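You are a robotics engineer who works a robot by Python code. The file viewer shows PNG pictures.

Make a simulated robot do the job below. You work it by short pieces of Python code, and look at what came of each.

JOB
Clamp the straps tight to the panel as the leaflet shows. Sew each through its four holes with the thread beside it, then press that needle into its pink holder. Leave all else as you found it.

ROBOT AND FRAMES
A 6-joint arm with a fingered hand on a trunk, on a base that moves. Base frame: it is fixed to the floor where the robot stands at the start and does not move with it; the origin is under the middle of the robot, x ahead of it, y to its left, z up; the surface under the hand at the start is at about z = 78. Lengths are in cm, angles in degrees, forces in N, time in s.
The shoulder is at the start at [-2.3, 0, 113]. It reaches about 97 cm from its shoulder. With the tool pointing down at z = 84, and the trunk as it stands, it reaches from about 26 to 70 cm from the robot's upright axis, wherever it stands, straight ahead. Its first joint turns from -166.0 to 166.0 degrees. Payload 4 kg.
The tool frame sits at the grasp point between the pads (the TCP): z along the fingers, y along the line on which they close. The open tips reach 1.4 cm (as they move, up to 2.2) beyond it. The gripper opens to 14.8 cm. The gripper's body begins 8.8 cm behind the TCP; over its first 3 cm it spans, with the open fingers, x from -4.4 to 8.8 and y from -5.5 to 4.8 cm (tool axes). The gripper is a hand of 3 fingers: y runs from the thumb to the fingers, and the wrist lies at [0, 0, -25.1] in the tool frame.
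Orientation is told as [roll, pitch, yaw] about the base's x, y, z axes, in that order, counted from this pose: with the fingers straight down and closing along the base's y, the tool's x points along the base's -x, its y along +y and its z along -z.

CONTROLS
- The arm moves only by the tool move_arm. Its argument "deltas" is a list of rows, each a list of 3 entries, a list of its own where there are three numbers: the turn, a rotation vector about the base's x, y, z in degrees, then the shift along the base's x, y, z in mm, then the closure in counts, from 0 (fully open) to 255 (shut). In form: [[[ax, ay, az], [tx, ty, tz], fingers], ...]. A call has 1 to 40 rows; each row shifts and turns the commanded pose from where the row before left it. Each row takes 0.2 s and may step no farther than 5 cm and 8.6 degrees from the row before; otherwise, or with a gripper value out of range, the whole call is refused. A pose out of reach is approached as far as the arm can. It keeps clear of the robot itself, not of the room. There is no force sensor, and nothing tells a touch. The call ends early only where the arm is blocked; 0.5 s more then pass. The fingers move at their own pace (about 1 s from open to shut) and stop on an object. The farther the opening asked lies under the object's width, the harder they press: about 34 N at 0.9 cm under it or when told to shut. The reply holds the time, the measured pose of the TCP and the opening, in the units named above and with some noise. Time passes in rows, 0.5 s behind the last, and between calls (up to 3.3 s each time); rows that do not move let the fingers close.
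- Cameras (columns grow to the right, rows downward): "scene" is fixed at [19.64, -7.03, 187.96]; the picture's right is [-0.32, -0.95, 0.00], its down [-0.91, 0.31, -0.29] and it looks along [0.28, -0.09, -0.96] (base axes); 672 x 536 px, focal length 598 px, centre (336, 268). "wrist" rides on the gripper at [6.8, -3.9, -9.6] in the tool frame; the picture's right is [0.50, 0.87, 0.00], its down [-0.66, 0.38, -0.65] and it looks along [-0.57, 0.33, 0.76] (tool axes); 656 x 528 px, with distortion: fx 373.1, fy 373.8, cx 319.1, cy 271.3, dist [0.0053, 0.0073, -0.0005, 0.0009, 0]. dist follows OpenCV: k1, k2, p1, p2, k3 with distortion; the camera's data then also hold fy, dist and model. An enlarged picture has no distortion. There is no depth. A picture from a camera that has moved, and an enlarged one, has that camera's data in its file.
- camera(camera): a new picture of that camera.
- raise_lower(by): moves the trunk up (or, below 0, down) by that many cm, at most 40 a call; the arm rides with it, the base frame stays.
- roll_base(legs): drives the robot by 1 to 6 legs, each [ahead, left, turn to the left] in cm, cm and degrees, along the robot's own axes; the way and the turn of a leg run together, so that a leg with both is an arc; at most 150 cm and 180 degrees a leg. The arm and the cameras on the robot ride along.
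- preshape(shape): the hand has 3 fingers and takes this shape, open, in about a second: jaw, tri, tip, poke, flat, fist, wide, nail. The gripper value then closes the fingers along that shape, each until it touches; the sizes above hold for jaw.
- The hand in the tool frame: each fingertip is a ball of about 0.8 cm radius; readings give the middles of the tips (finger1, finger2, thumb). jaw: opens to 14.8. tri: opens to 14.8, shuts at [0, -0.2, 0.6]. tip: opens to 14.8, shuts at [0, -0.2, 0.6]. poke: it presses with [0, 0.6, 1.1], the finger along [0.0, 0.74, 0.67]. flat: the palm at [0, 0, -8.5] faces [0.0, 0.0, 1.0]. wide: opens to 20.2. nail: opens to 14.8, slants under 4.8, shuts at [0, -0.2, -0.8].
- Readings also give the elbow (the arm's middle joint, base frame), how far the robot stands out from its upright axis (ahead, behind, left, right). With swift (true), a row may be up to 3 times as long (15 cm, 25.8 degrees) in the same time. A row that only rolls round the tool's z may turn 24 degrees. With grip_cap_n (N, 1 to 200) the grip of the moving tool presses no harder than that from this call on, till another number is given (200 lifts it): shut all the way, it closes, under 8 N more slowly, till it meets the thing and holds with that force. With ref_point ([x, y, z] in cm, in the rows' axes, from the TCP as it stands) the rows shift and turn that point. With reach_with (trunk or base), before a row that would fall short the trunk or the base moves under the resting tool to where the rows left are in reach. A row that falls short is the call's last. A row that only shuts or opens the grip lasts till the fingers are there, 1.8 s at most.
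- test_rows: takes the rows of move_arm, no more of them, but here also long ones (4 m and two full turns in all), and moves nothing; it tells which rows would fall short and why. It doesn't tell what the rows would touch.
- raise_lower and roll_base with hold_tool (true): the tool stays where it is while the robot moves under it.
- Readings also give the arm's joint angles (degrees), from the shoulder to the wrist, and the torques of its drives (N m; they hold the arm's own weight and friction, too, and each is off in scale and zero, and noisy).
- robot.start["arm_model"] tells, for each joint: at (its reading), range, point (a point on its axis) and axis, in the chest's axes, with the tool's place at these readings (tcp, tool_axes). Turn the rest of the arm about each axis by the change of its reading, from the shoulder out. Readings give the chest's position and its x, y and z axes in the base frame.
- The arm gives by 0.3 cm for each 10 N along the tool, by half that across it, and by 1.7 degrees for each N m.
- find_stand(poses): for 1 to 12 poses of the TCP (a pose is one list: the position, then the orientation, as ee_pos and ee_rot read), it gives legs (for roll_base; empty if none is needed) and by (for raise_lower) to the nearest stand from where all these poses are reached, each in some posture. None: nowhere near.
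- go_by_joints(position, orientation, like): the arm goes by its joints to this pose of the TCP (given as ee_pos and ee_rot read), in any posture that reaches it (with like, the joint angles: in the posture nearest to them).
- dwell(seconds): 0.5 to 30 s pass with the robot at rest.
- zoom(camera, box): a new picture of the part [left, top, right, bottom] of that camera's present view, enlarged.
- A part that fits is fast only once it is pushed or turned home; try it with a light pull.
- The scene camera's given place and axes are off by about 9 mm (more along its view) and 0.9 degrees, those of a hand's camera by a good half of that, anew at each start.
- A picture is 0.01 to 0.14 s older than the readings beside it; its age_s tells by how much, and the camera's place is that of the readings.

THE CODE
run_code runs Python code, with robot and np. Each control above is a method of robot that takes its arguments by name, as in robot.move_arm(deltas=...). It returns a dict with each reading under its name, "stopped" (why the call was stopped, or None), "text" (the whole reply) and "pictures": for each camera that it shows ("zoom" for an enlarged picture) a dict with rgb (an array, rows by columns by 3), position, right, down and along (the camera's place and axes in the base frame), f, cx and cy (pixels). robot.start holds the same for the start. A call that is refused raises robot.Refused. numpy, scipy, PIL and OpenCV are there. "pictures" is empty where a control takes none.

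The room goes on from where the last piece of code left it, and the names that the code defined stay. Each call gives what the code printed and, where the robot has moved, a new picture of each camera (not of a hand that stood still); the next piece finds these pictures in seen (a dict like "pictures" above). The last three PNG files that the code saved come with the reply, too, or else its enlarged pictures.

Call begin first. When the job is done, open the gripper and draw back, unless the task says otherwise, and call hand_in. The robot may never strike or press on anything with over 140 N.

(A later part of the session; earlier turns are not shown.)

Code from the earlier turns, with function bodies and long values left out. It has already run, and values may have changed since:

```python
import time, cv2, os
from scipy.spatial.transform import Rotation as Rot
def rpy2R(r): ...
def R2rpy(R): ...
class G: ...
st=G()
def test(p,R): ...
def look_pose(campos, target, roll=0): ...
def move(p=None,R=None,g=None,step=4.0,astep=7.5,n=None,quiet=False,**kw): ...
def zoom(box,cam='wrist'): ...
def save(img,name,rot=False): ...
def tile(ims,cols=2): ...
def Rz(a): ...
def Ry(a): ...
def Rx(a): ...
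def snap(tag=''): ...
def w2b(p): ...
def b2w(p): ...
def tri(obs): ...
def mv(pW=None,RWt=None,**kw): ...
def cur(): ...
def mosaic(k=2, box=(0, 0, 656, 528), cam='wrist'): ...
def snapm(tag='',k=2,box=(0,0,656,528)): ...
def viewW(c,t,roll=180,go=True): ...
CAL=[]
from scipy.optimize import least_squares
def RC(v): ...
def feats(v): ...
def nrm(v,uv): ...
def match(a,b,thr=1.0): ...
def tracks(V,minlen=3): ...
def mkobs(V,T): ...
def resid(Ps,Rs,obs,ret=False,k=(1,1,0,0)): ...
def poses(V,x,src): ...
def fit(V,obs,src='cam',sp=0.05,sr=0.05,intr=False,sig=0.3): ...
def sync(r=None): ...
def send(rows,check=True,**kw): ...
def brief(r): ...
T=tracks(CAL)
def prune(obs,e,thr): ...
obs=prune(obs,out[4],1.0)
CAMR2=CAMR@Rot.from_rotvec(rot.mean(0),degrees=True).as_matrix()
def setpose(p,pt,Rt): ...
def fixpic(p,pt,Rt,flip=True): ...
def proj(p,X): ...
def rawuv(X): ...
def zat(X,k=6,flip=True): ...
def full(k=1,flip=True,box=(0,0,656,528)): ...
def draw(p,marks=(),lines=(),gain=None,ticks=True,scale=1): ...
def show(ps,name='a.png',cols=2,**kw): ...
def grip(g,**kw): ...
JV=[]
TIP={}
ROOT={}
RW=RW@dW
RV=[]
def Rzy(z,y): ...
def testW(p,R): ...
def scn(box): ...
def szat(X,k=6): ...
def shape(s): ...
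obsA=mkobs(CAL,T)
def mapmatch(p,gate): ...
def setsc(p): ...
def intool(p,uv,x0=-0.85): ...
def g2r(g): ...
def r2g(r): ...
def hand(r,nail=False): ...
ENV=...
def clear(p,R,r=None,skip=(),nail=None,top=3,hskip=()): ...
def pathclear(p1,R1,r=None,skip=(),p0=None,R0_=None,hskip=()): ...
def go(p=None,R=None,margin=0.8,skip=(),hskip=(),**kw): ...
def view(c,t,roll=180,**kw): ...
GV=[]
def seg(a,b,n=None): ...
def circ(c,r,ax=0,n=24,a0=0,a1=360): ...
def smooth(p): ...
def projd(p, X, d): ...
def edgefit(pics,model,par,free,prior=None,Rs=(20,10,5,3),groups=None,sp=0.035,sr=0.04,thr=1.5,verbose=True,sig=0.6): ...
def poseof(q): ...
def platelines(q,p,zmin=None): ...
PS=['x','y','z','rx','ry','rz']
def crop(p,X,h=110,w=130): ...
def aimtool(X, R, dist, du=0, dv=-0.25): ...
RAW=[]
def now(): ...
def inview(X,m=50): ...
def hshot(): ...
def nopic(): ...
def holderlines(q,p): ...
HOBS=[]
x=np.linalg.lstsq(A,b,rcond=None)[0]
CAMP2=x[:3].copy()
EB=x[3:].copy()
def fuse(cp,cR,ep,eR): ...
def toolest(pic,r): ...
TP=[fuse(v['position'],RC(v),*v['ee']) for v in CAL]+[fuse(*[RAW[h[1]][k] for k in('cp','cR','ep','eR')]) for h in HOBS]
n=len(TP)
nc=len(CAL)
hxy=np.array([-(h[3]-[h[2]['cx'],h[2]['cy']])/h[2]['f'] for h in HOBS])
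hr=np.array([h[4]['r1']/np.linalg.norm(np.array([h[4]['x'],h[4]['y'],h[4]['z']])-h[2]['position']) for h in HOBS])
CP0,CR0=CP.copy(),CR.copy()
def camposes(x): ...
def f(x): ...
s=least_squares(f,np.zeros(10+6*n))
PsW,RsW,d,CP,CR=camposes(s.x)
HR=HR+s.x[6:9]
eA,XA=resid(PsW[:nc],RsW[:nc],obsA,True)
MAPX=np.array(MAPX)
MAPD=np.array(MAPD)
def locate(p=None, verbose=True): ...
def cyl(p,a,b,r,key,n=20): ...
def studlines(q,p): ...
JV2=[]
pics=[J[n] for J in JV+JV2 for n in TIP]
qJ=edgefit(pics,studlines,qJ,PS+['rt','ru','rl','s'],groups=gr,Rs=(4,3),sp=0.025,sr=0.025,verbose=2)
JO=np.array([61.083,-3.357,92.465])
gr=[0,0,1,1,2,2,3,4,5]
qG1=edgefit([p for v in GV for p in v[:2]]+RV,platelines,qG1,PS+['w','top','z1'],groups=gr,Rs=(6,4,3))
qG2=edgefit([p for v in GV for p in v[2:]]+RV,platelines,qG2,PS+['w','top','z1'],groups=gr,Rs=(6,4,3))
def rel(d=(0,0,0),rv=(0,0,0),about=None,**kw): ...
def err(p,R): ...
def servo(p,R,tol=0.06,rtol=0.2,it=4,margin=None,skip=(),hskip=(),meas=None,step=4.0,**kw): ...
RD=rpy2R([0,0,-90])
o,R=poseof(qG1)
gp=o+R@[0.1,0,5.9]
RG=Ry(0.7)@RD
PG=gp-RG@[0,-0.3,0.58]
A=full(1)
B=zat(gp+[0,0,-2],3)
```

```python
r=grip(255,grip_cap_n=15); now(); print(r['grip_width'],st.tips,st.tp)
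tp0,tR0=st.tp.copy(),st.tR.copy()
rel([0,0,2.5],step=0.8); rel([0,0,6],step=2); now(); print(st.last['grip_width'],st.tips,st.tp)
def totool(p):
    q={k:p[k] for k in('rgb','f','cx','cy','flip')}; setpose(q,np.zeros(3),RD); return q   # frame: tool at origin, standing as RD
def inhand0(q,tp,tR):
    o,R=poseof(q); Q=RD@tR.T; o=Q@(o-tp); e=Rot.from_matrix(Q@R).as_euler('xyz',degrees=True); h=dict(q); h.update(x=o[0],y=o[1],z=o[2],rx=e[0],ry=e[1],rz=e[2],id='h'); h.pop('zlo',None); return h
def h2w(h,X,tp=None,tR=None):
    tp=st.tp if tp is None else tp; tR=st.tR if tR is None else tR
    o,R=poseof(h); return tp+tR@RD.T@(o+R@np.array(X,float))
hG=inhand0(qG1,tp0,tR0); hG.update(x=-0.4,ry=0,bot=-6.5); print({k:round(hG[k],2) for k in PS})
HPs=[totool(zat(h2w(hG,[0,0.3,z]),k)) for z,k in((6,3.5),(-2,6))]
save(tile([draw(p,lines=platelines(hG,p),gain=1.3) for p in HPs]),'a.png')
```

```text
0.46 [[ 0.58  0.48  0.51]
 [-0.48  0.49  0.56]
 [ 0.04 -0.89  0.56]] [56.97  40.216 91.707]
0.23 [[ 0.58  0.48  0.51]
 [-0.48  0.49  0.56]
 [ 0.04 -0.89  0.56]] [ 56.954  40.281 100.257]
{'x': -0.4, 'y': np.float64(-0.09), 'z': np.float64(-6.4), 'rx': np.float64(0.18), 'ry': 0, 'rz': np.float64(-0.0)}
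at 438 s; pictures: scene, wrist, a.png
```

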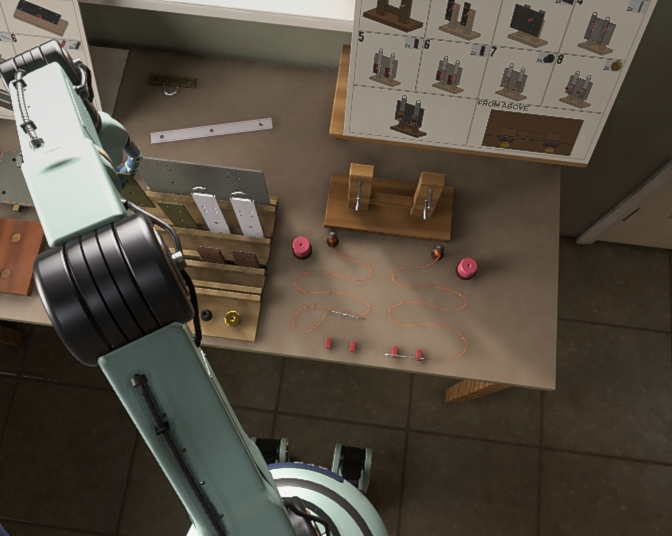

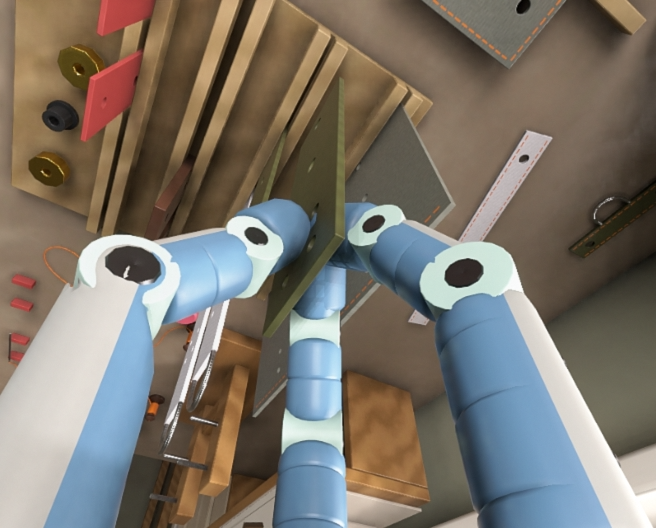

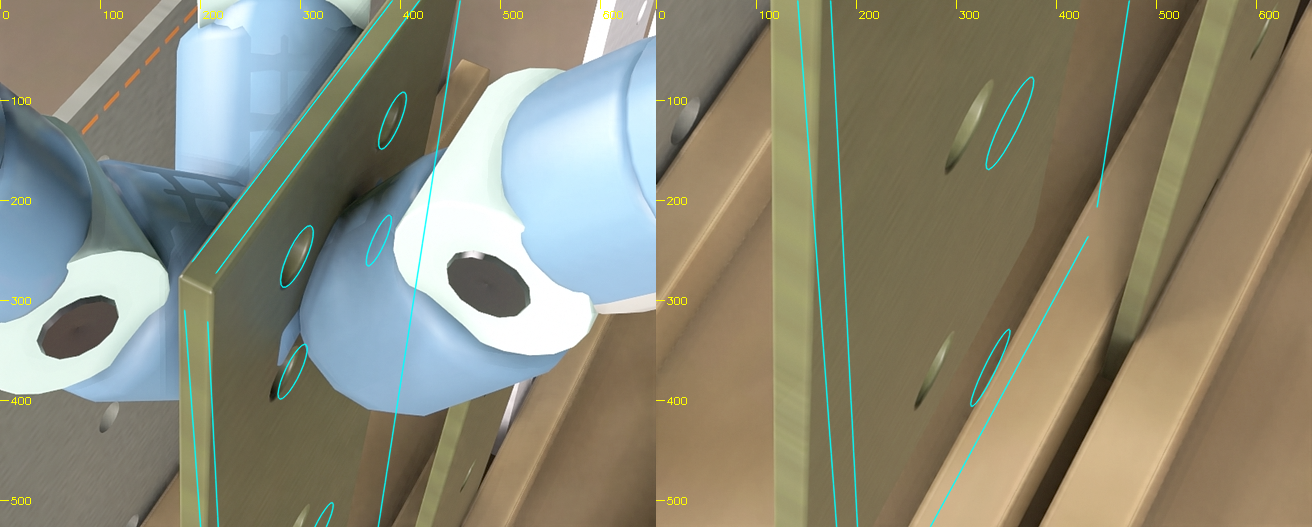

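```python
def fingermask(p):
    a=p['rgb'].astype(int); blue=(a[...,2]>a[...,0]+22)&(a[...,2]>a[...,1]+5)
    p['mask']=~(cv2.dilate(blue.astype(np.uint8),np.ones((15,15)))>0); return p
for p in HPs: fingermask(p)
hG.update(ry=-2.6,x=-0.1,t=0.24)
h=edgefit(HPs,platelines,hG,['x','ry','rz'],Rs=(25,12,6))
h=edgefit(HPs,platelines,h,PS+['t','bot'],prior=dict(z=0.1,y=0.1,rx=0.3),Rs=(10,5,3))
save(tile([draw(p,lines=platelines(h,p),gain=1.3) for p in HPs]),'a.png')
```

```text
x=-0.075(0.002) ry=-2.525(0.018) rz=0.421(0.046) | n [119, 76] med [1.1, 2.1]
x=-0.104(0.007) y=-0.014(0.014) z=-6.421(0.027) rx=0.940(0.070) ry=-2.292(0.031) rz=0.561(0.067) t=0.304(0.003) bot=-5.852(0.078) | n [118, 89] med [0.6, 0.3]
at 438 s; pictures: a.png
```

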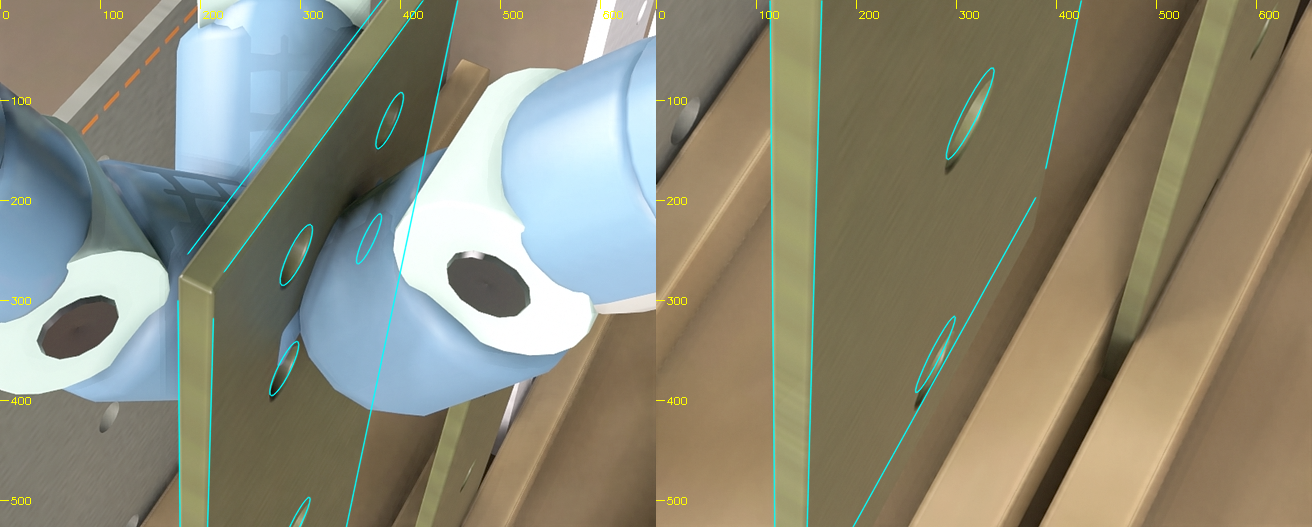

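```python
def ptfit(q,L,free,prior=None,sig=1.5):
    q0=dict(q); prior=prior or {}
    def f(x):
        h=dict(q); h.update(zip(free,x)); o,R=poseof(h)
        e=[(proj(p,o+R@np.array(X(h) if callable(X) else X,float))-np.array(uv))/sig for p,X,uv in L]
        return np.r_[np.concatenate(e),[(h[k]-q0[k])/prior.get(k,100) for k in free]]
    s=least_squares(f,[q[k] for k in free]); h=dict(q); h.update(zip(free,s.x)); sd=np.sqrt(np.diag(np.linalg.pinv(s.jac.T@s.jac)))
    print(' '.join('%s=%.3f(%.3f)'%(k,h[k],sd[i]) for i,k in enumerate(free)),(s.fun[:2*len(L)]*sig).round(0)); return h
A,B=HPs
L=[(A,lambda h:[0,h['w']/2,h['top']],(212,292)),(A,lambda h:[h['t'],h['w']/2,h['top']],(180,276)),(A,[0,.9,6.8],(296,257)),(A,[0,-.9,6.8],(392,118)),(B,[0,0,0],(313,126)),(B,[0,0,-5],(279,371)),(B,lambda h:[0,-h['w']/2,h['bot']],(377,230))]
h=ptfit(hG,L,PS+['t','bot'])
h=edgefit(HPs,platelines,h,PS+['t','bot'],Rs=(4,3))
save(tile([draw(p,lines=platelines(h,p),gain=1.3) for p in HPs]),'a.png')
```

```text
x=-0.219(0.013) y=0.212(0.024) z=-6.122(0.052) rx=0.889(0.088) ry=-2.299(0.079) rz=1.097(0.291) t=0.253(0.014) bot=-6.687(0.051) [ 0. -0.  0. -0.  0.  1. -1. -1.  0.  1. -1. -1.  1.  0.]
x=-0.170(0.006) y=0.129(0.011) z=-6.299(0.024) rx=1.241(0.055) ry=-2.133(0.025) rz=1.104(0.051) t=0.294(0.003) bot=-6.538(0.035) | n [123, 125] med [0.3, 0.2]
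at 438 s; pictures: a.png
```

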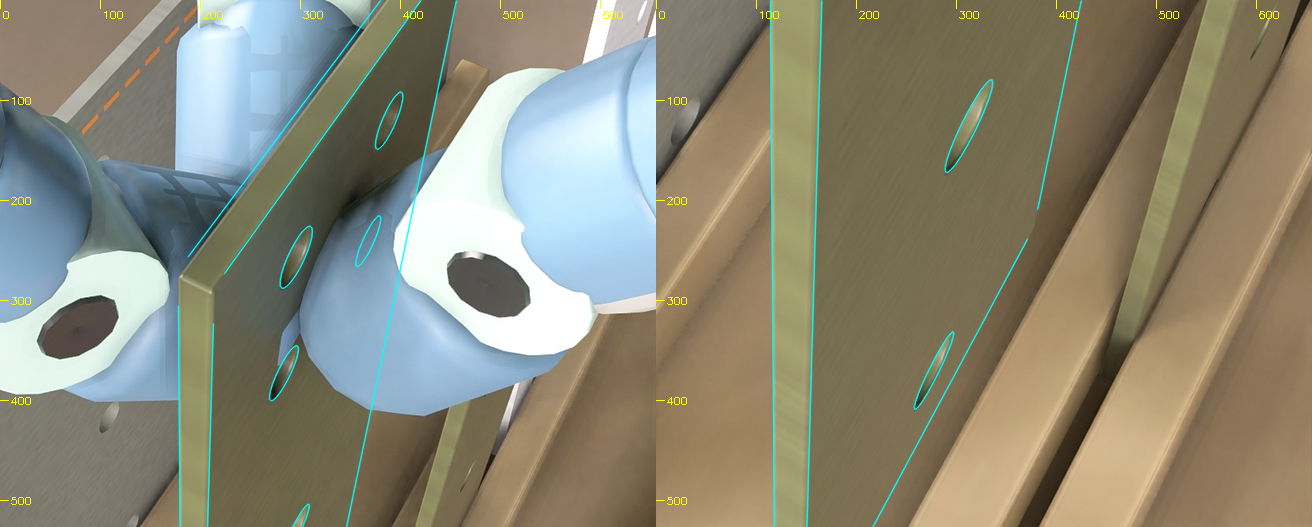

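```python
h.update(z=-6.38); h=edgefit(HPs,platelines,h,PS+['t','bot'],prior=dict(z=0.02),Rs=(4,3)); hG=h
def tool_for(h,o,R=np.eye(3)):
    oh,Rh=poseof(h); Rt=R@Rh.T@RD; return np.array(o)-R@Rh.T@oh,Rt
p0,R0_=cur(); go([p0[0],p0[1],114.5],skip=('G1',)); del ENV['G1']
go([54,5,114.5]); 
p,R=tool_for(hG,TIP['RU']+[-1.8,0,0]); print(p,R2rpy(R))
go(p+[-2,0,6],R); servo(p,R,margin=1)
A=full(2); l=locate(A)
def wplate(h,tp=None,tR=None):
    tp=st.tp if tp is None else tp; tR=st.tR if tR is None else tR
    o,R=poseof(h); Q=tR@RD.T; o=tp+Q@o; e=Rot.from_matrix(Q@R).as_euler('xyz',degrees=True); q=dict(h); q.update(x=o[0],y=o[1],z=o[2],rx=e[0],ry=e[1],rz=e[2],id='w%f'%time.time()); return q
q=wplate(hG); B=zat(TIP['RU']+[-0.5,0,-2.5],6); C=szat(TIP['RU']+[-1,0,0],6)
save(tile([draw(p,lines=platelines(q,p)+studlines(qJ,p),gain=1.3) for p in(B,C)]),'a.png')
```

```text
x=-0.156(0.004) y=0.104(0.008) z=-6.362(0.016) rx=1.344(0.044) ry=-2.078(0.020) rz=1.030(0.045) t=0.296(0.002) bot=-6.521(0.034) | n [124, 125] med [0.5, 0.2]
t 442.6 W [ 57.22  40.12 114.32] [ -0.5  -0.2 -90. ] w 0.23 J [-34, 32, 60, -4, 83, 36]
t 445.1 W [ 54.32   5.28 114.17] [ -0.4  -0.1 -89.9] w 0.23 J [4, 8, 95, 0, 70, -2]
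[59.667 -9.315 98.818] [ -2.053  -1.381 -91.03 ]
t 446.9 W [ 57.82  -9.05 104.47] [ -2.1  -1.3 -91.1] w 0.23 J [19, 23, 90, 1, 62, -16]
servo 3 at [59.67 -9.27 98.81] err [-0.   -0.04  0.01] [ 0.27 -0.27  0.39] w 0.23
few 6
at 458 s; pictures: scene, wrist, a.png
```

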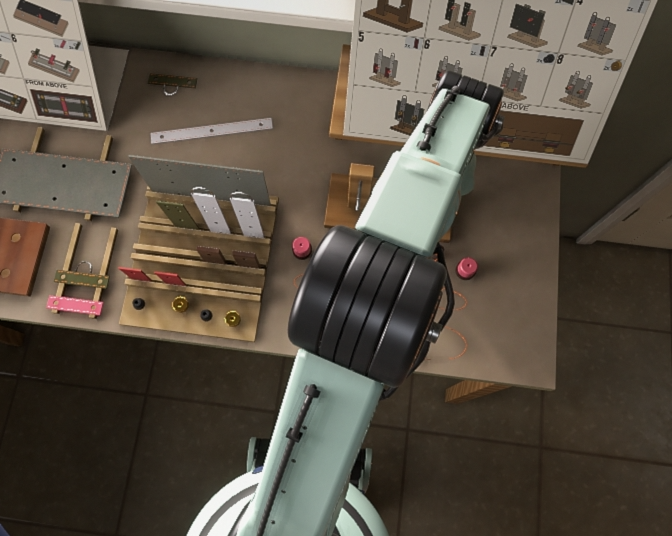

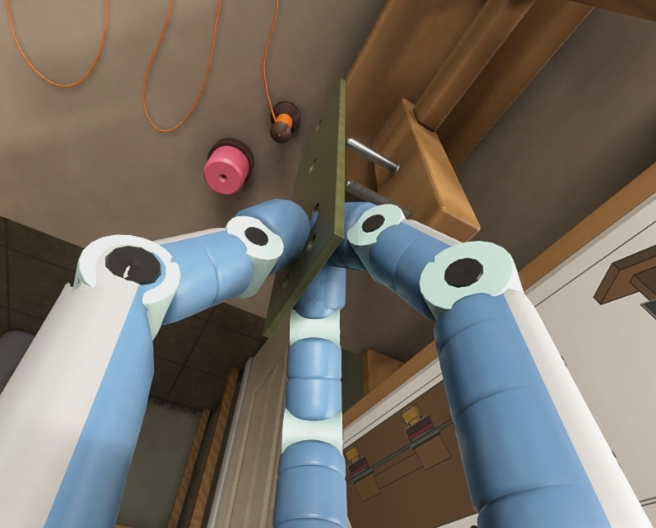

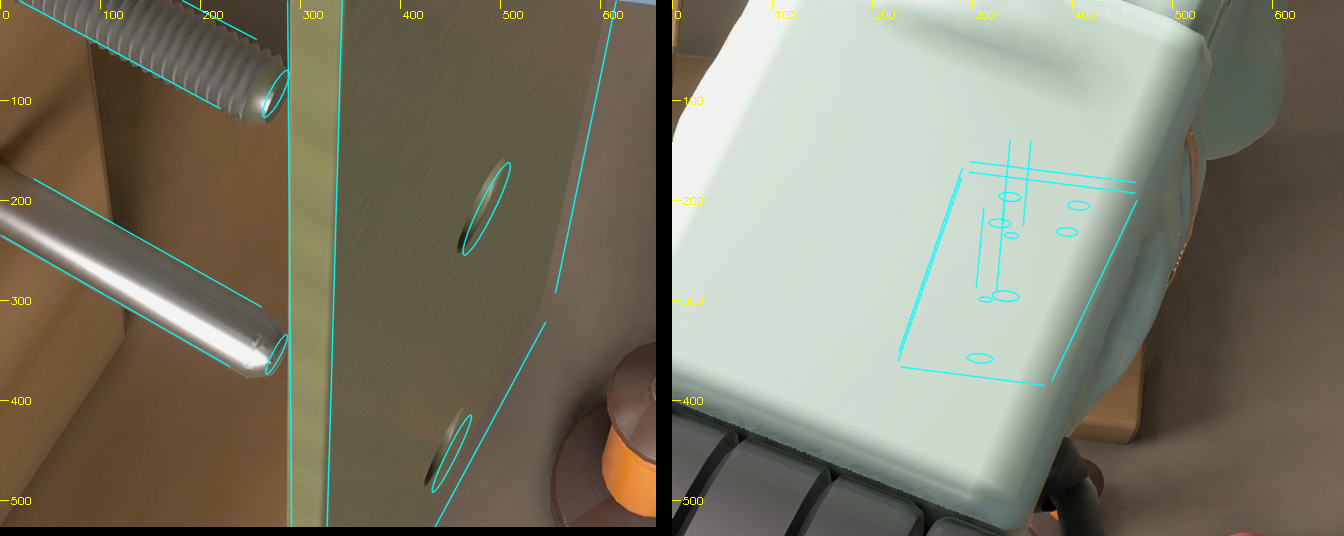

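```python
def measure_plate(h,zs=((6,3.5),(-2,6)),Rs=(10,6,4,3),prior=dict(z=0.02,y=0.04,rx=0.3,rz=0.5)):
    ps=[fingermask(totool(zat(h2w(h,[0,0.3,z]),k))) for z,k in zs]
    h=edgefit(ps,platelines,h,PS,prior=prior,Rs=Rs); return h,ps
def jigloc(ps,use,Rs=(10,5,3)):
    q=edgefit(ps,studlines,dict(qJ,use=use),['s'],prior=dict(s=1e-4),groups=[0]*len(ps),Rs=Rs,sp=0.05,sr=0.04,verbose=False); d=q['_D'][0]
    p=ps[0]; Rt=Rot.from_rotvec(d[3:],degrees=True).as_matrix()@p['tR']; pt=p['position']+d[:3]-Rt@CP; print('jigloc',(pt-p['tp']).round(3),d[3:]); return pt,Rt
now(); hG,ps=measure_plate(hG)
B=zat(TIP['RU']+[0.6,0,-2.5],5); st.tp,st.tR=jigloc([B],('RU','RL')); setpose(B,st.tp,st.tR)
print(h2w(hG,[0,0,0])-TIP['RU'],h2w(hG,[0,0,-5])-TIP['RL'])
save(tile([draw(ps[1],lines=platelines(hG,ps[1]),gain=1.3),draw(B,lines=studlines(qJ,B),gain=1.3)]),'a.png')
```

```text
x=-0.103(0.004) y=0.100(0.007) z=-6.360(0.015) rx=1.244(0.042) ry=-2.556(0.015) rz=1.483(0.043) | n [125, 128] med [0.5, 0.3]
jigloc [ 0.024 -0.006  0.051] [ 0.025 -0.009  0.014]
[-1.748  0.008  0.041] [-1.73  -0.02   0.041]
at 463 s; pictures: scene, wrist, a.png
```

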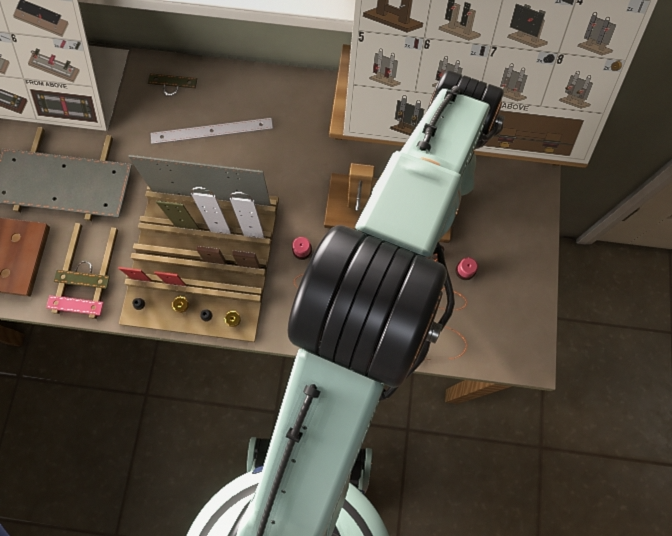

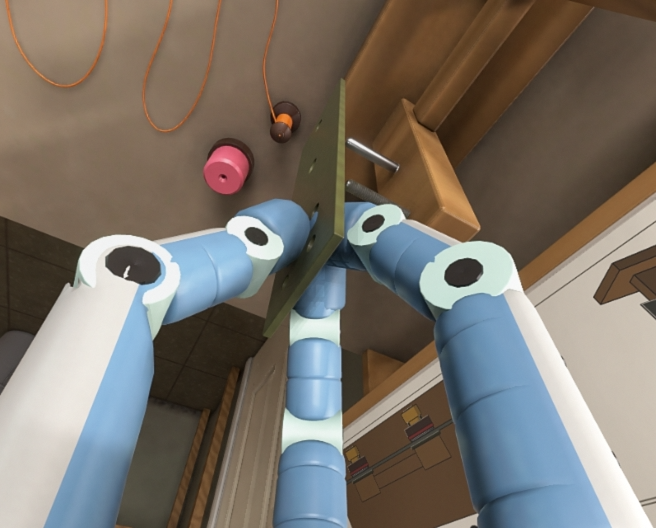

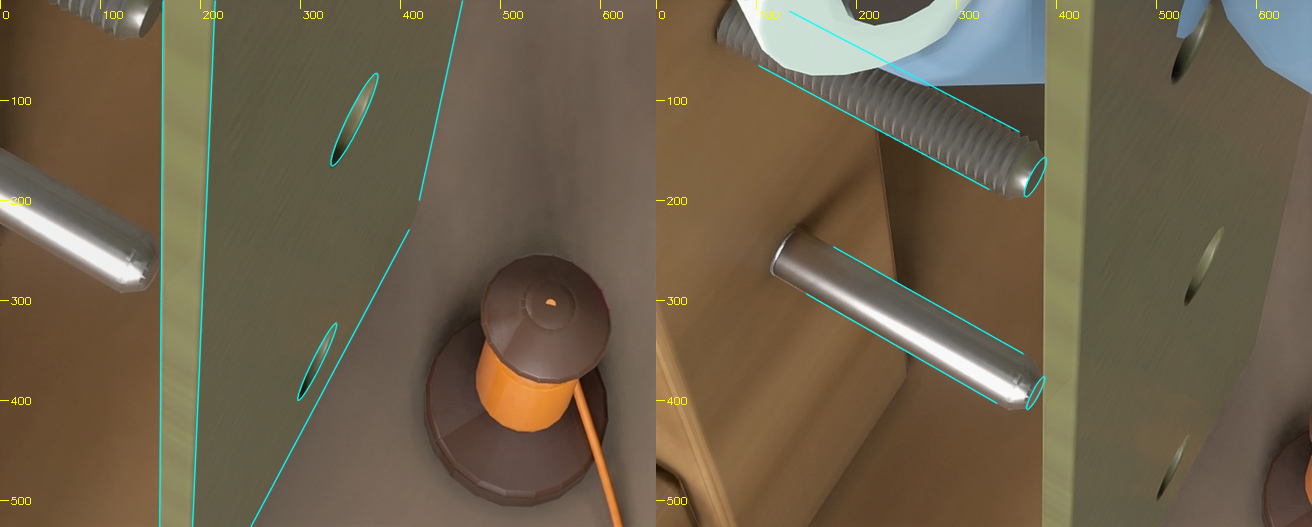

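```python
def holeerr(h,side):
    a=h2w(h,[0,0,0])-TIP[side+'U']; b=h2w(h,[0,0,-5])-TIP[side+'L']; return a,b
def advance(h,side,x,step=0.4,k=0.7):
    a,b=holeerr(h,side); m=(a+b)/2
    rel([x-m[0],-k*m[1],-k*m[2]],step=step); now(); a,b=holeerr(h,side); print('holes',a.round(2),b.round(2),'tips',st.tips[:,1:].round(2).tolist())
advance(hG,'R',-0.6); advance(hG,'R',-0.4); A=zat(TIP['RU']+[0,0,-2.5],6); qa=wplate(hG)
advance(hG,'R',0.4,step=0.2); B=zat(TIP['RU']+[0,0,-2.5],6); qb=wplate(hG)
save(tile([draw(A,lines=platelines(qa,A),gain=1.3),draw(B,lines=platelines(qb,B),gain=1.3)]),'a.png')
```

```text
holes [-0.76 -0.12  0.03] [-0.75 -0.15  0.03] tips [[0.4, 0.48], [0.4, 0.53], [-0.89, 0.56]]
holes [-0.43 -0.07  0.05] [-0.41 -0.09  0.05] tips [[0.4, 0.48], [0.4, 0.53], [-0.89, 0.56]]
holes [ 0.38  0.2  -0.04] [ 0.4   0.18 -0.04] tips [[0.4, 0.48], [0.5, 0.54], [-0.89, 0.56]]
at 472 s; pictures: scene, wrist, a.png
```

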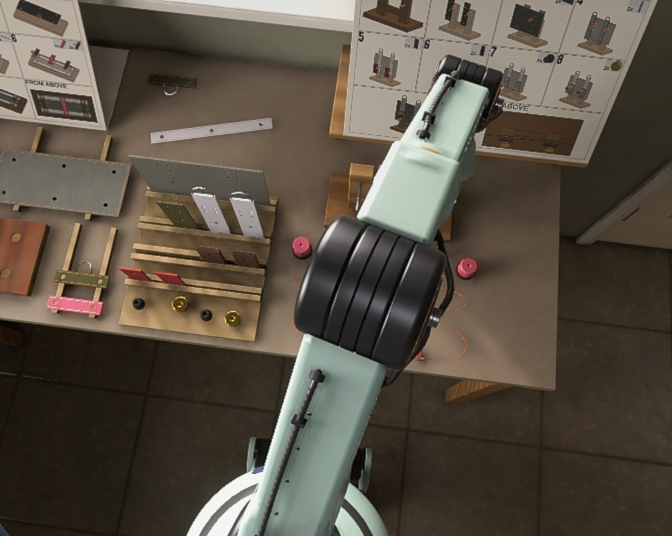

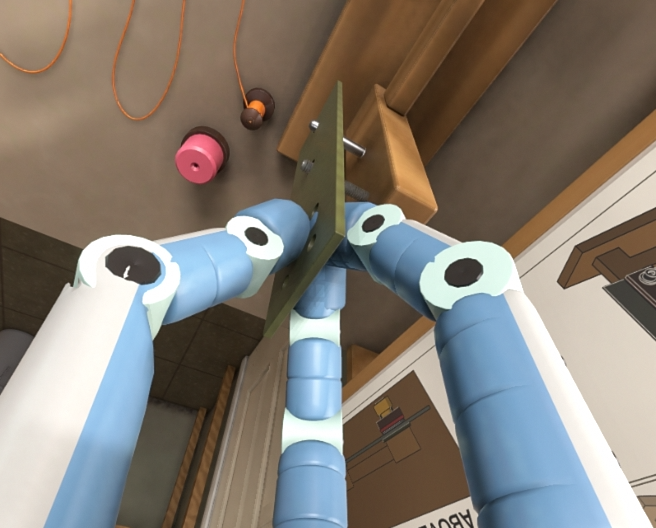

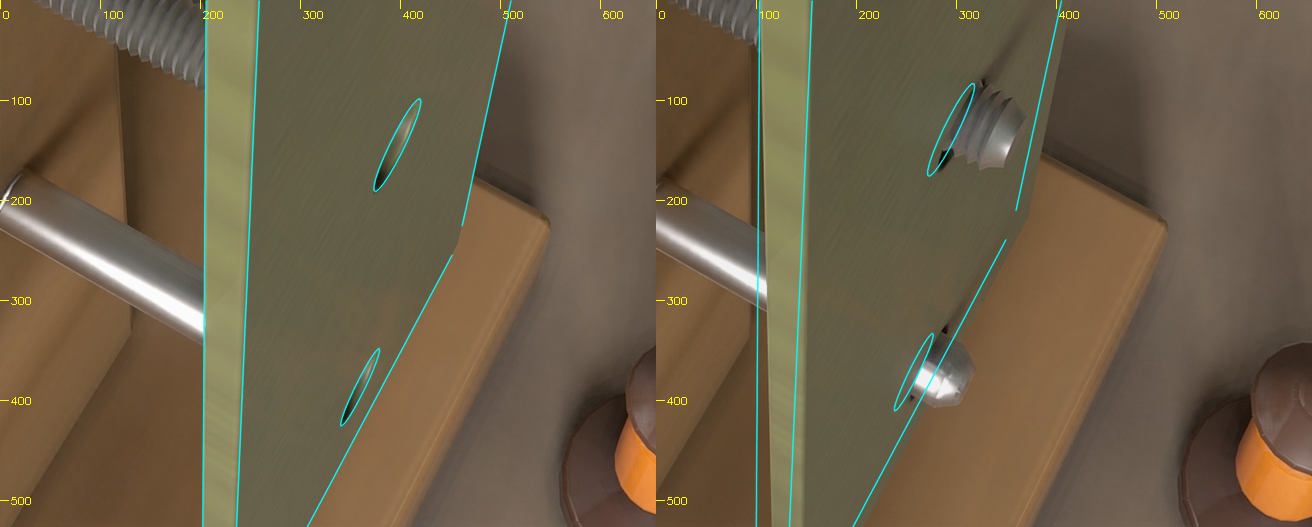

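```python
for x in(1.2,2.2,2.9): advance(hG,'R',x,step=0.3,k=0.4)
B=zat(TIP['RU']+[2.6,0,-2.5],4); qb=wplate(hG)
hh,ps=measure_plate(hG,Rs=(20,12,6,3))
print(holeerr(hh,'R'))
save(tile([draw(B,lines=platelines(qb,B),gain=1.3),draw(ps[1],lines=platelines(hh,ps[1]),gain=1.3)]),'a.png')
```

```text
holes [ 1.12 -0.06  0.01] [ 1.14 -0.08  0.01] tips [[0.4, 0.48], [0.5, 0.54], [-0.89, 0.56]]
holes [ 2.41  0.12 -0.02] [ 2.43  0.1  -0.02] tips [[0.4, 0.48], [0.5, 0.54], [-0.89, 0.56]]
holes [ 2.77 -0.07  0.  ] [ 2.79 -0.1   0.  ] tips [[0.4, 0.48], [0.5, 0.54], [-0.89, 0.56]]
x=-0.173(0.004) y=0.082(0.007) z=-6.351(0.015) rx=1.005(0.039) ry=-1.925(0.016) rz=1.401(0.043) | n [123, 122] med [0.3, 0.2]
(array([ 2.702, -0.085,  0.016]), array([ 2.665, -0.133,  0.016]))
at 481 s; pictures: scene, wrist, a.png
```

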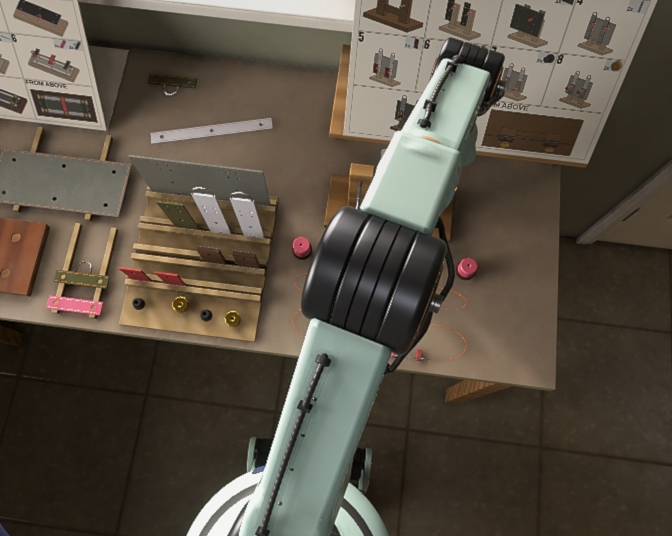

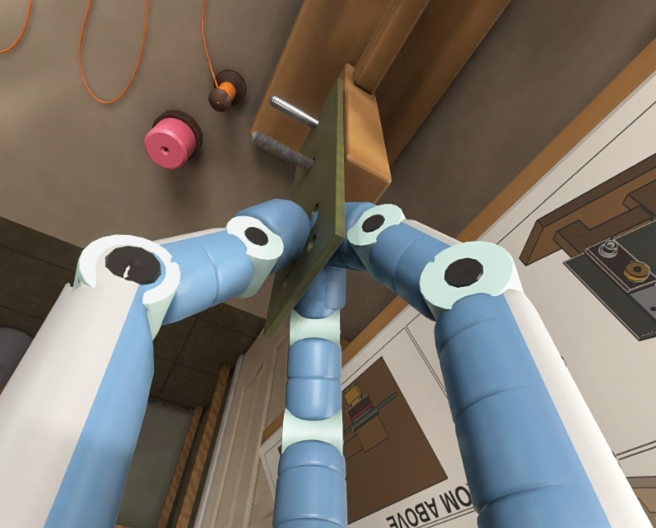

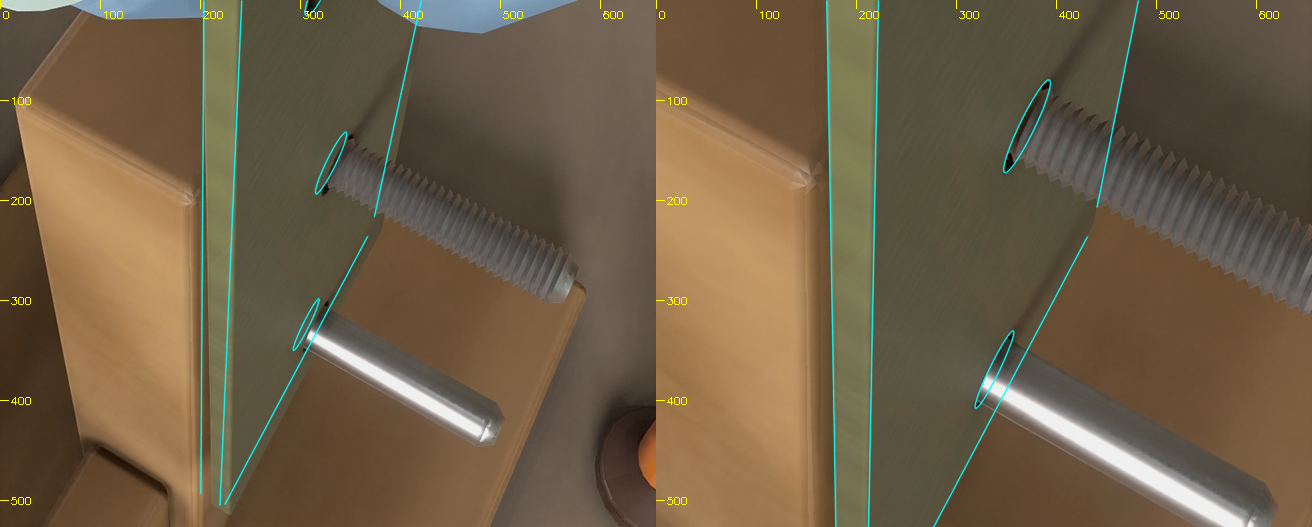

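```python
hG=hh
advance(hG,'R',3.1,step=0.2,k=0.3)
grip(215); rel([0,0,6],step=1.5); rel([-3,0,3]); grip(0); now()
view([52,8,110],[64,-9,93])
A=zat([64,-9.3,93],2.5); view([50,-12,110],[64,-9.3,93]); B=zat([64,-9.3,93],2.5)
q=dict(hG,id='GR',x=64.13,y=-9.357,z=92.42,rx=0,ry=0,rz=0); q=edgefit([A,B],platelines,q,PS,groups=[0,1],Rs=(8,4,3))
save(tile([draw(p,lines=platelines(q,p),gain=1.3) for p in(A,B)]),'a.png')
```

```text
holes [ 3.09 -0.02 -0.01] [ 3.05 -0.07 -0.01] tips [[0.4, 0.48], [0.5, 0.54], [-0.89, 0.56]]
t 493.1 W [ 57.2    0.03 101.43] [  4.9  -8.7 -85.5] w 14.77 J [5, 17, 106, -10, 44, -1]
t 496.4 W [ 57.44 -10.58  99.82] [ -0.4   0.6 -19.4] w 14.77 J [21, 26, 94, 3, 54, -91]
x=64.104(0.032) y=-9.336(0.029) z=92.393(0.033) rx=-0.212(0.066) ry=0.191(0.067) rz=-0.326(0.114) | n [304, 118] med [0.3, 0.4]
at 497 s; pictures: scene, wrist, a.png
```

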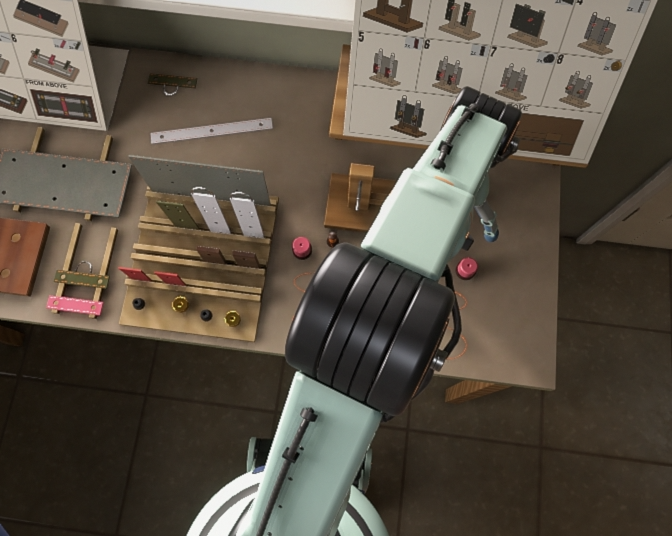

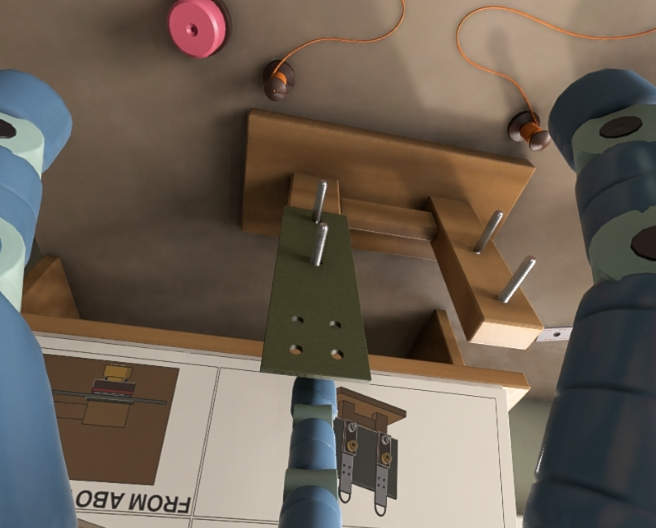

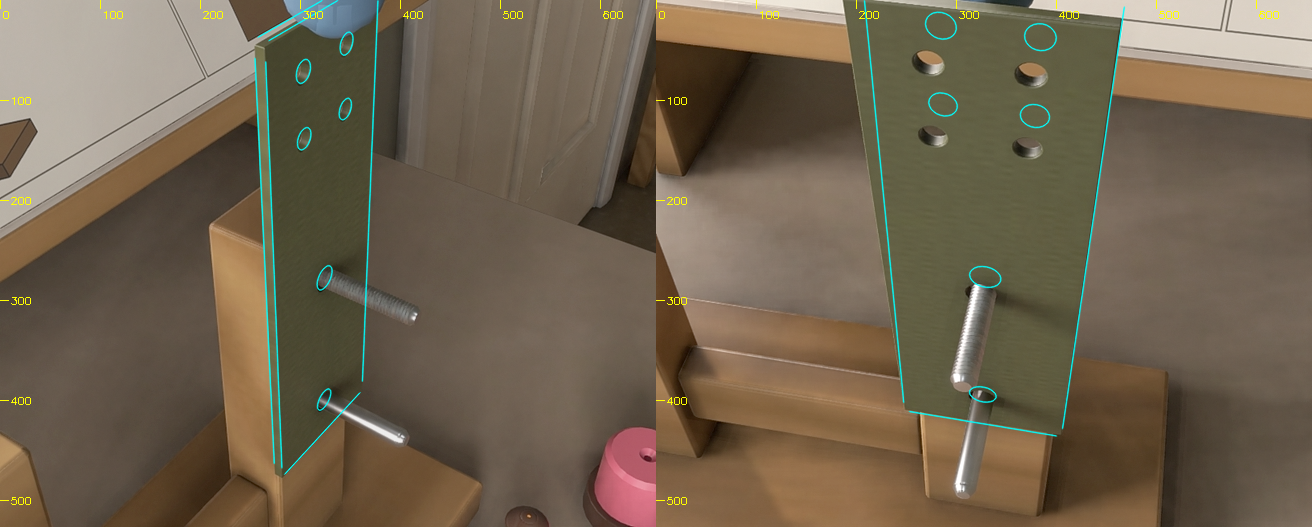

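```python
print(st.tp+st.tips@st.tR.T)
rel([0.5,0,0.5],step=0.3); rel([0.3,0,5],step=1); rel([-3,0,2])
ENV['GR']=([63.0,-11.65,85.9],[64.45,-7.05,100.6])
view([50,8,112],[64,-9,93]); A=zat([64,-9.3,93],2.5)
q=edgefit([A],platelines,dict(q,id='x1'),['x','ry','rz'],Rs=(30,15,8,4,3))
save(tile([draw(A,lines=platelines(q,A),gain=1.3)]),'a.png')
```

```text
[[ 52.306  -4.309  99.252]
 [ 65.636  -9.054  99.105]
 [ 54.822 -18.233  99.314]]
t 506.3 W [ 56.     0.76 103.11] [  3.9  -7.3 -81.2] w 14.77 J [6, 14, 107, -8, 46, -8]
x=64.082(0.006) ry=-0.738(0.064) rz=-2.154(0.207) | n [167] med [1.1]
at 507 s; pictures: scene, wrist, a.png
```

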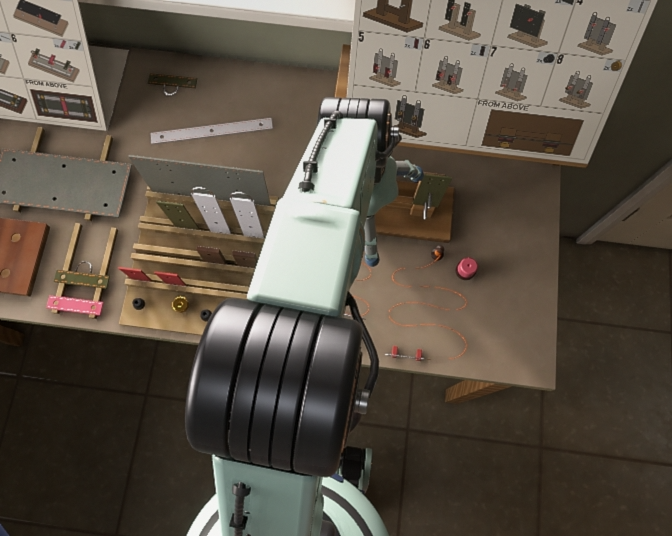

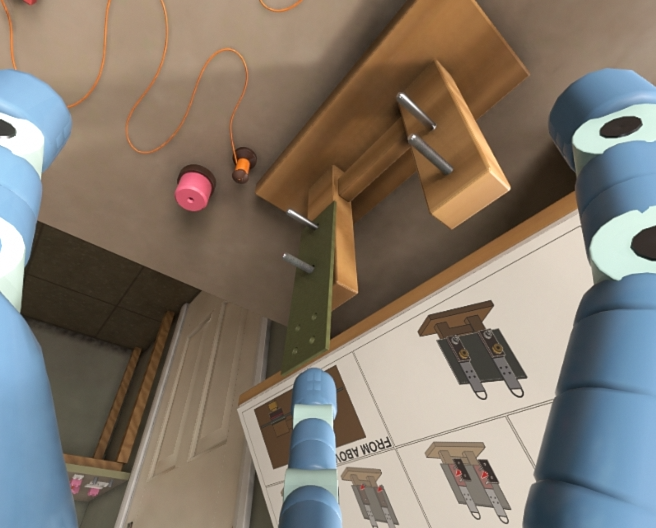

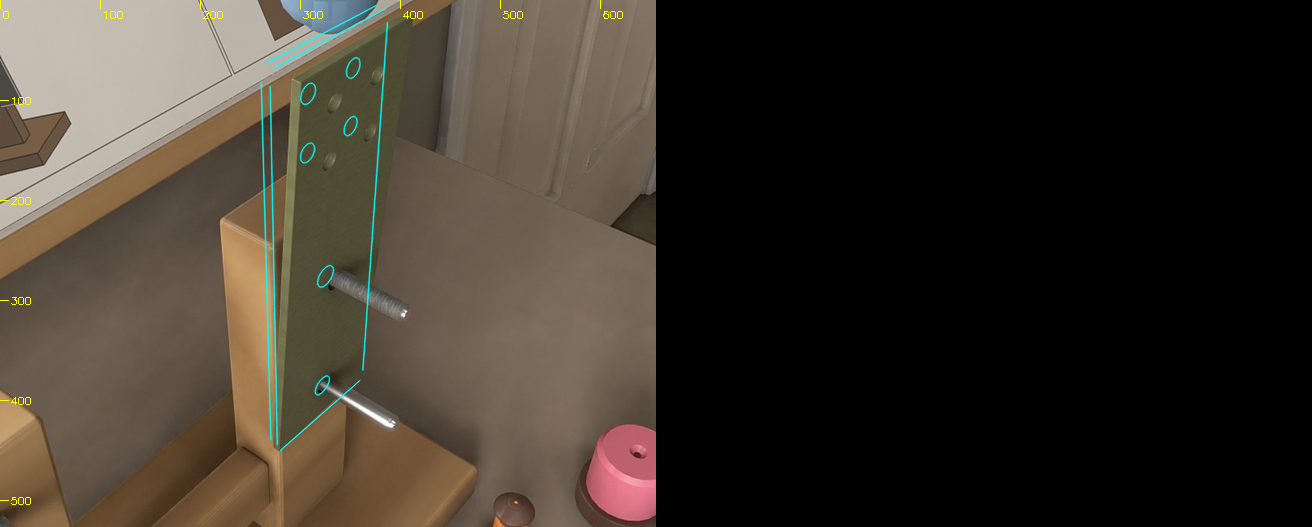

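```python
def pushpose(X,Y,z,tilt=30):
    R=Ry(-tilt)@RD; return np.array([X-0.8,Y,z])-R@[0,0.53,0.58],R
def push(X0,X1,Y,z,tilt=30,skip=(),back=True):
    p,R=pushpose(X0,Y,z,tilt); servo(p,R,tol=0.15,rtol=0.6,it=2,margin=0.2,skip=skip)
    rel([X1-X0,0,0],step=0.25); now(); print('pushed to',(st.tp+st.tR@st.tips[:2].mean(0)+[0.8,0,0]).round(2),st.tips.round(2).tolist())
    if back: rel([X0-X1,0,0],step=1)
grip(244)
p,R=pushpose(61.5,-9.36,95.0); go(p+[-2,0,8],R)
push(62.3,64.2,-9.36,95.0)
rel([-3,0,10])
go([52,10,110],RD); go([52,33,106],RD,g=200)
def pick(q,zg,name,g0=200,g1=246,cap=15,lean=0.5,lift=8):
    o,R=poseof(q); gp=o+R@[q['t']/2,0,zg]
    RG=Ry(q['ry']*lean)@RD; PG=gp-RG@[0,-0.25,0.58]
    print(clear(PG,RG,g2r(g0),skip=(name,)))
    servo(PG+[0,0,q['top']-zg+2],RG,tol=0.15,rtol=0.5,it=2,margin=0.3); servo(PG,RG,step=1.5,tol=0.1,rtol=0.4,it=3)
    r=grip(g1,grip_cap_n=cap); now(); print(r['grip_width'],st.tips.tolist())
    h=inhand0(q,st.tp,st.tR)
    rel([0,0,2.5],step=0.8); rel([0,0,lift-2.5],step=2); now(); print(st.last['grip_width'],st.tips.tolist()); del ENV[name]
    return h
qG2.update(t=0.29,bot=-6.52,top=8.03)
h2=pick(qG2,5.9,'G2'); print({k:round(h2[k],2) for k in PS})
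ps=[fingermask(totool(zat(h2w(h2,[0,0.3,z]),k))) for z,k in((6,3.5),(-2,6))]
save(tile([draw(p,lines=platelines(h2,p),gain=1.3) for p in ps]),'a.png')
```

```text
t 515.4 W [ 58.02  -9.6  102.86] [ 29.7   0.  -90.4] w 0.7 J [26, 12, 119, 44, 20, -61]
servo 1 at [60.98 -9.37 95.34] err [-0.23  0.01 -0.1 ] [-0.04  0.01 -0.22] w 0.7
pushed to [64.16 -9.47 94.98] [[0.93, 0.39, 0.56], [-0.98, 0.34, 0.6], [0.01, -1.16, 0.56]]
t 526.0 W [ 51.84  10.02 109.56] [ -0.1  -0.4 -90.5] w 0.68 J [-3, 7, 105, -1, 61, 6]
t 527.8 W [ 52.1   32.84 105.33] [ -0.2  -0.4 -90.5] w 3.22 J [-30, 21, 93, -4, 60, 35]
[(0.52, 'S1', 'f20'), (3.43, 'P', 'f11'), (5.67, 'S2', 'f21')]
Traceback (most recent call last):
  File "code49", line 23, in <module>
    h2=pick(qG2,5.9,'G2'); print({k:round(h2[k],2) for k in PS})
  File "code49", line 17, in pick
    servo(PG+[0,0,q['top']-zg+2],RG,tol=0.15,rtol=0.5,it=2,margin=0.3); servo(PG,RG,step=1.5,tol=0.1,rtol=0.4,it=3)
    ~~~~~^^^^^^^^^^^^^^^^^^^^^^^^^^^^^^^^^^^^^^^^^^^^^^^^^^^^^^^^^^^^^
  File "code39", line 21, in servo
    if c[0]<margin: raise RuntimeError('clearance %s'%(c,))
                    ^^^^^^^^^^^^^^^^^^^^^^^^^^^^^^^^^^^^^^^
RuntimeError: clearance (0.29, 'S1', 'f21')
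at 529 s; pictures: scene, wrist
```

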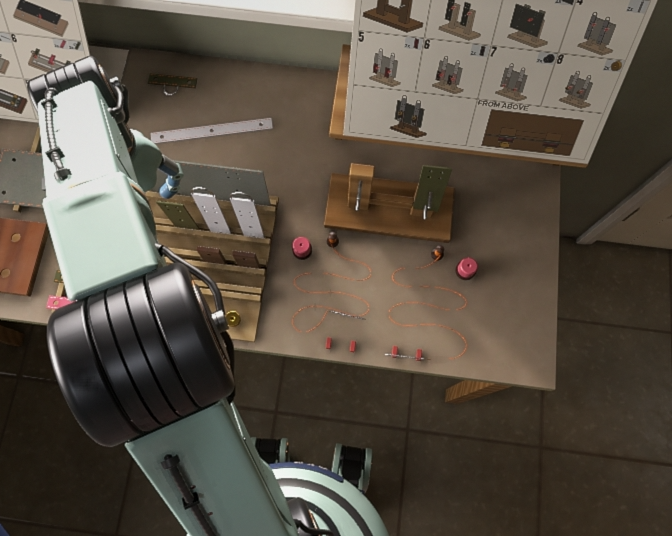

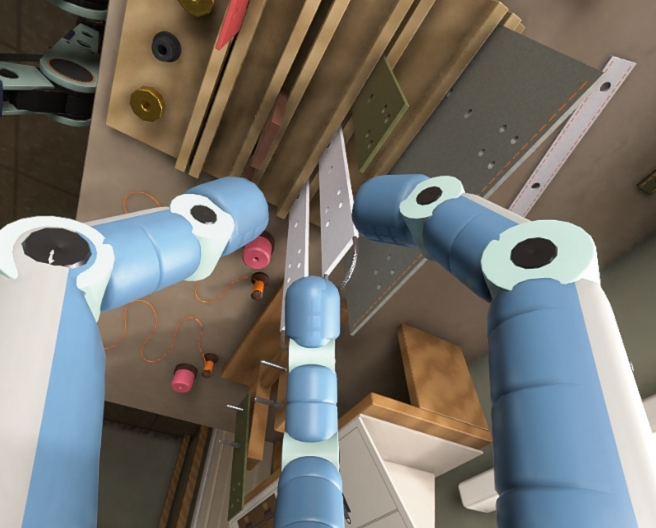

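```python
def pick(q,zg,name,g0=200,g1=246,cap=15,lean=0.5,lift=8,dy=0,up=8):
    o,R=poseof(q); gp=o+R@[q['t']/2,dy,zg]
    RG=Ry(q['ry']*lean)@RD; PG=gp-RG@[0,-0.25,0.58]
    print(clear(PG,RG,g2r(g0),skip=(name,)))
    go(PG+[0,0,q['top']-zg+up],RG,g=g0,quiet=True)
    servo(PG+[0,0,q['top']-zg+2],RG,tol=0.15,rtol=0.5,it=2,margin=0.2); servo(PG,RG,step=1.5,tol=0.1,rtol=0.4,it=3)
    r=grip(g1,grip_cap_n=cap); now(); print(r['grip_width'],st.tips.tolist())
    h=inhand0(q,st.tp,st.tR)
    rel([0,0,2.5],step=0.8); rel([0,0,lift-2.5],step=2); now(); print(st.last['grip_width'],st.tips.tolist()); del ENV[name]
    return h
h2=pick(qG2,5.9,'G2',g0=207,dy=0.2); print({k:round(h2[k],2) for k in PS})
ps=[fingermask(totool(zat(h2w(h2,[0,0.3,z]),k))) for z,k in((6,3.5),(-2,6))]
save(tile([draw(p,lines=platelines(h2,p),gain=1.3) for p in ps]),'a.png')
```

```text
[(0.63, 'S1', 'f20'), (3.5, 'P', 'f11'), (5.95, 'B1', 'thtip')]
servo 1 at [56.32 34.17 95.93] err [-0.09 -0.14 -0.02] [-0.33 -0.38 -0.03] w 2.84
servo 2 at [56.16 34.04 91.82] err [ 0.07 -0.01 -0.03] [ 0.17 -0.25  0.49] w 2.84
0.78 [[0.63, 0.46, 0.43], [-0.66, 0.35, 0.45], [0.04, -0.95, 0.55]]
0.7 [[0.58, 0.45, 0.41], [-0.66, 0.35, 0.45], [0.01, -0.97, 0.49]]
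{'x': np.float64(-0.22), 'y': np.float64(-0.2), 'z': np.float64(-6.5), 'rx': np.float64(0.09), 'ry': np.float64(-0.98), 'rz': np.float64(0.38)}
at 548 s; pictures: scene, wrist, a.png
```

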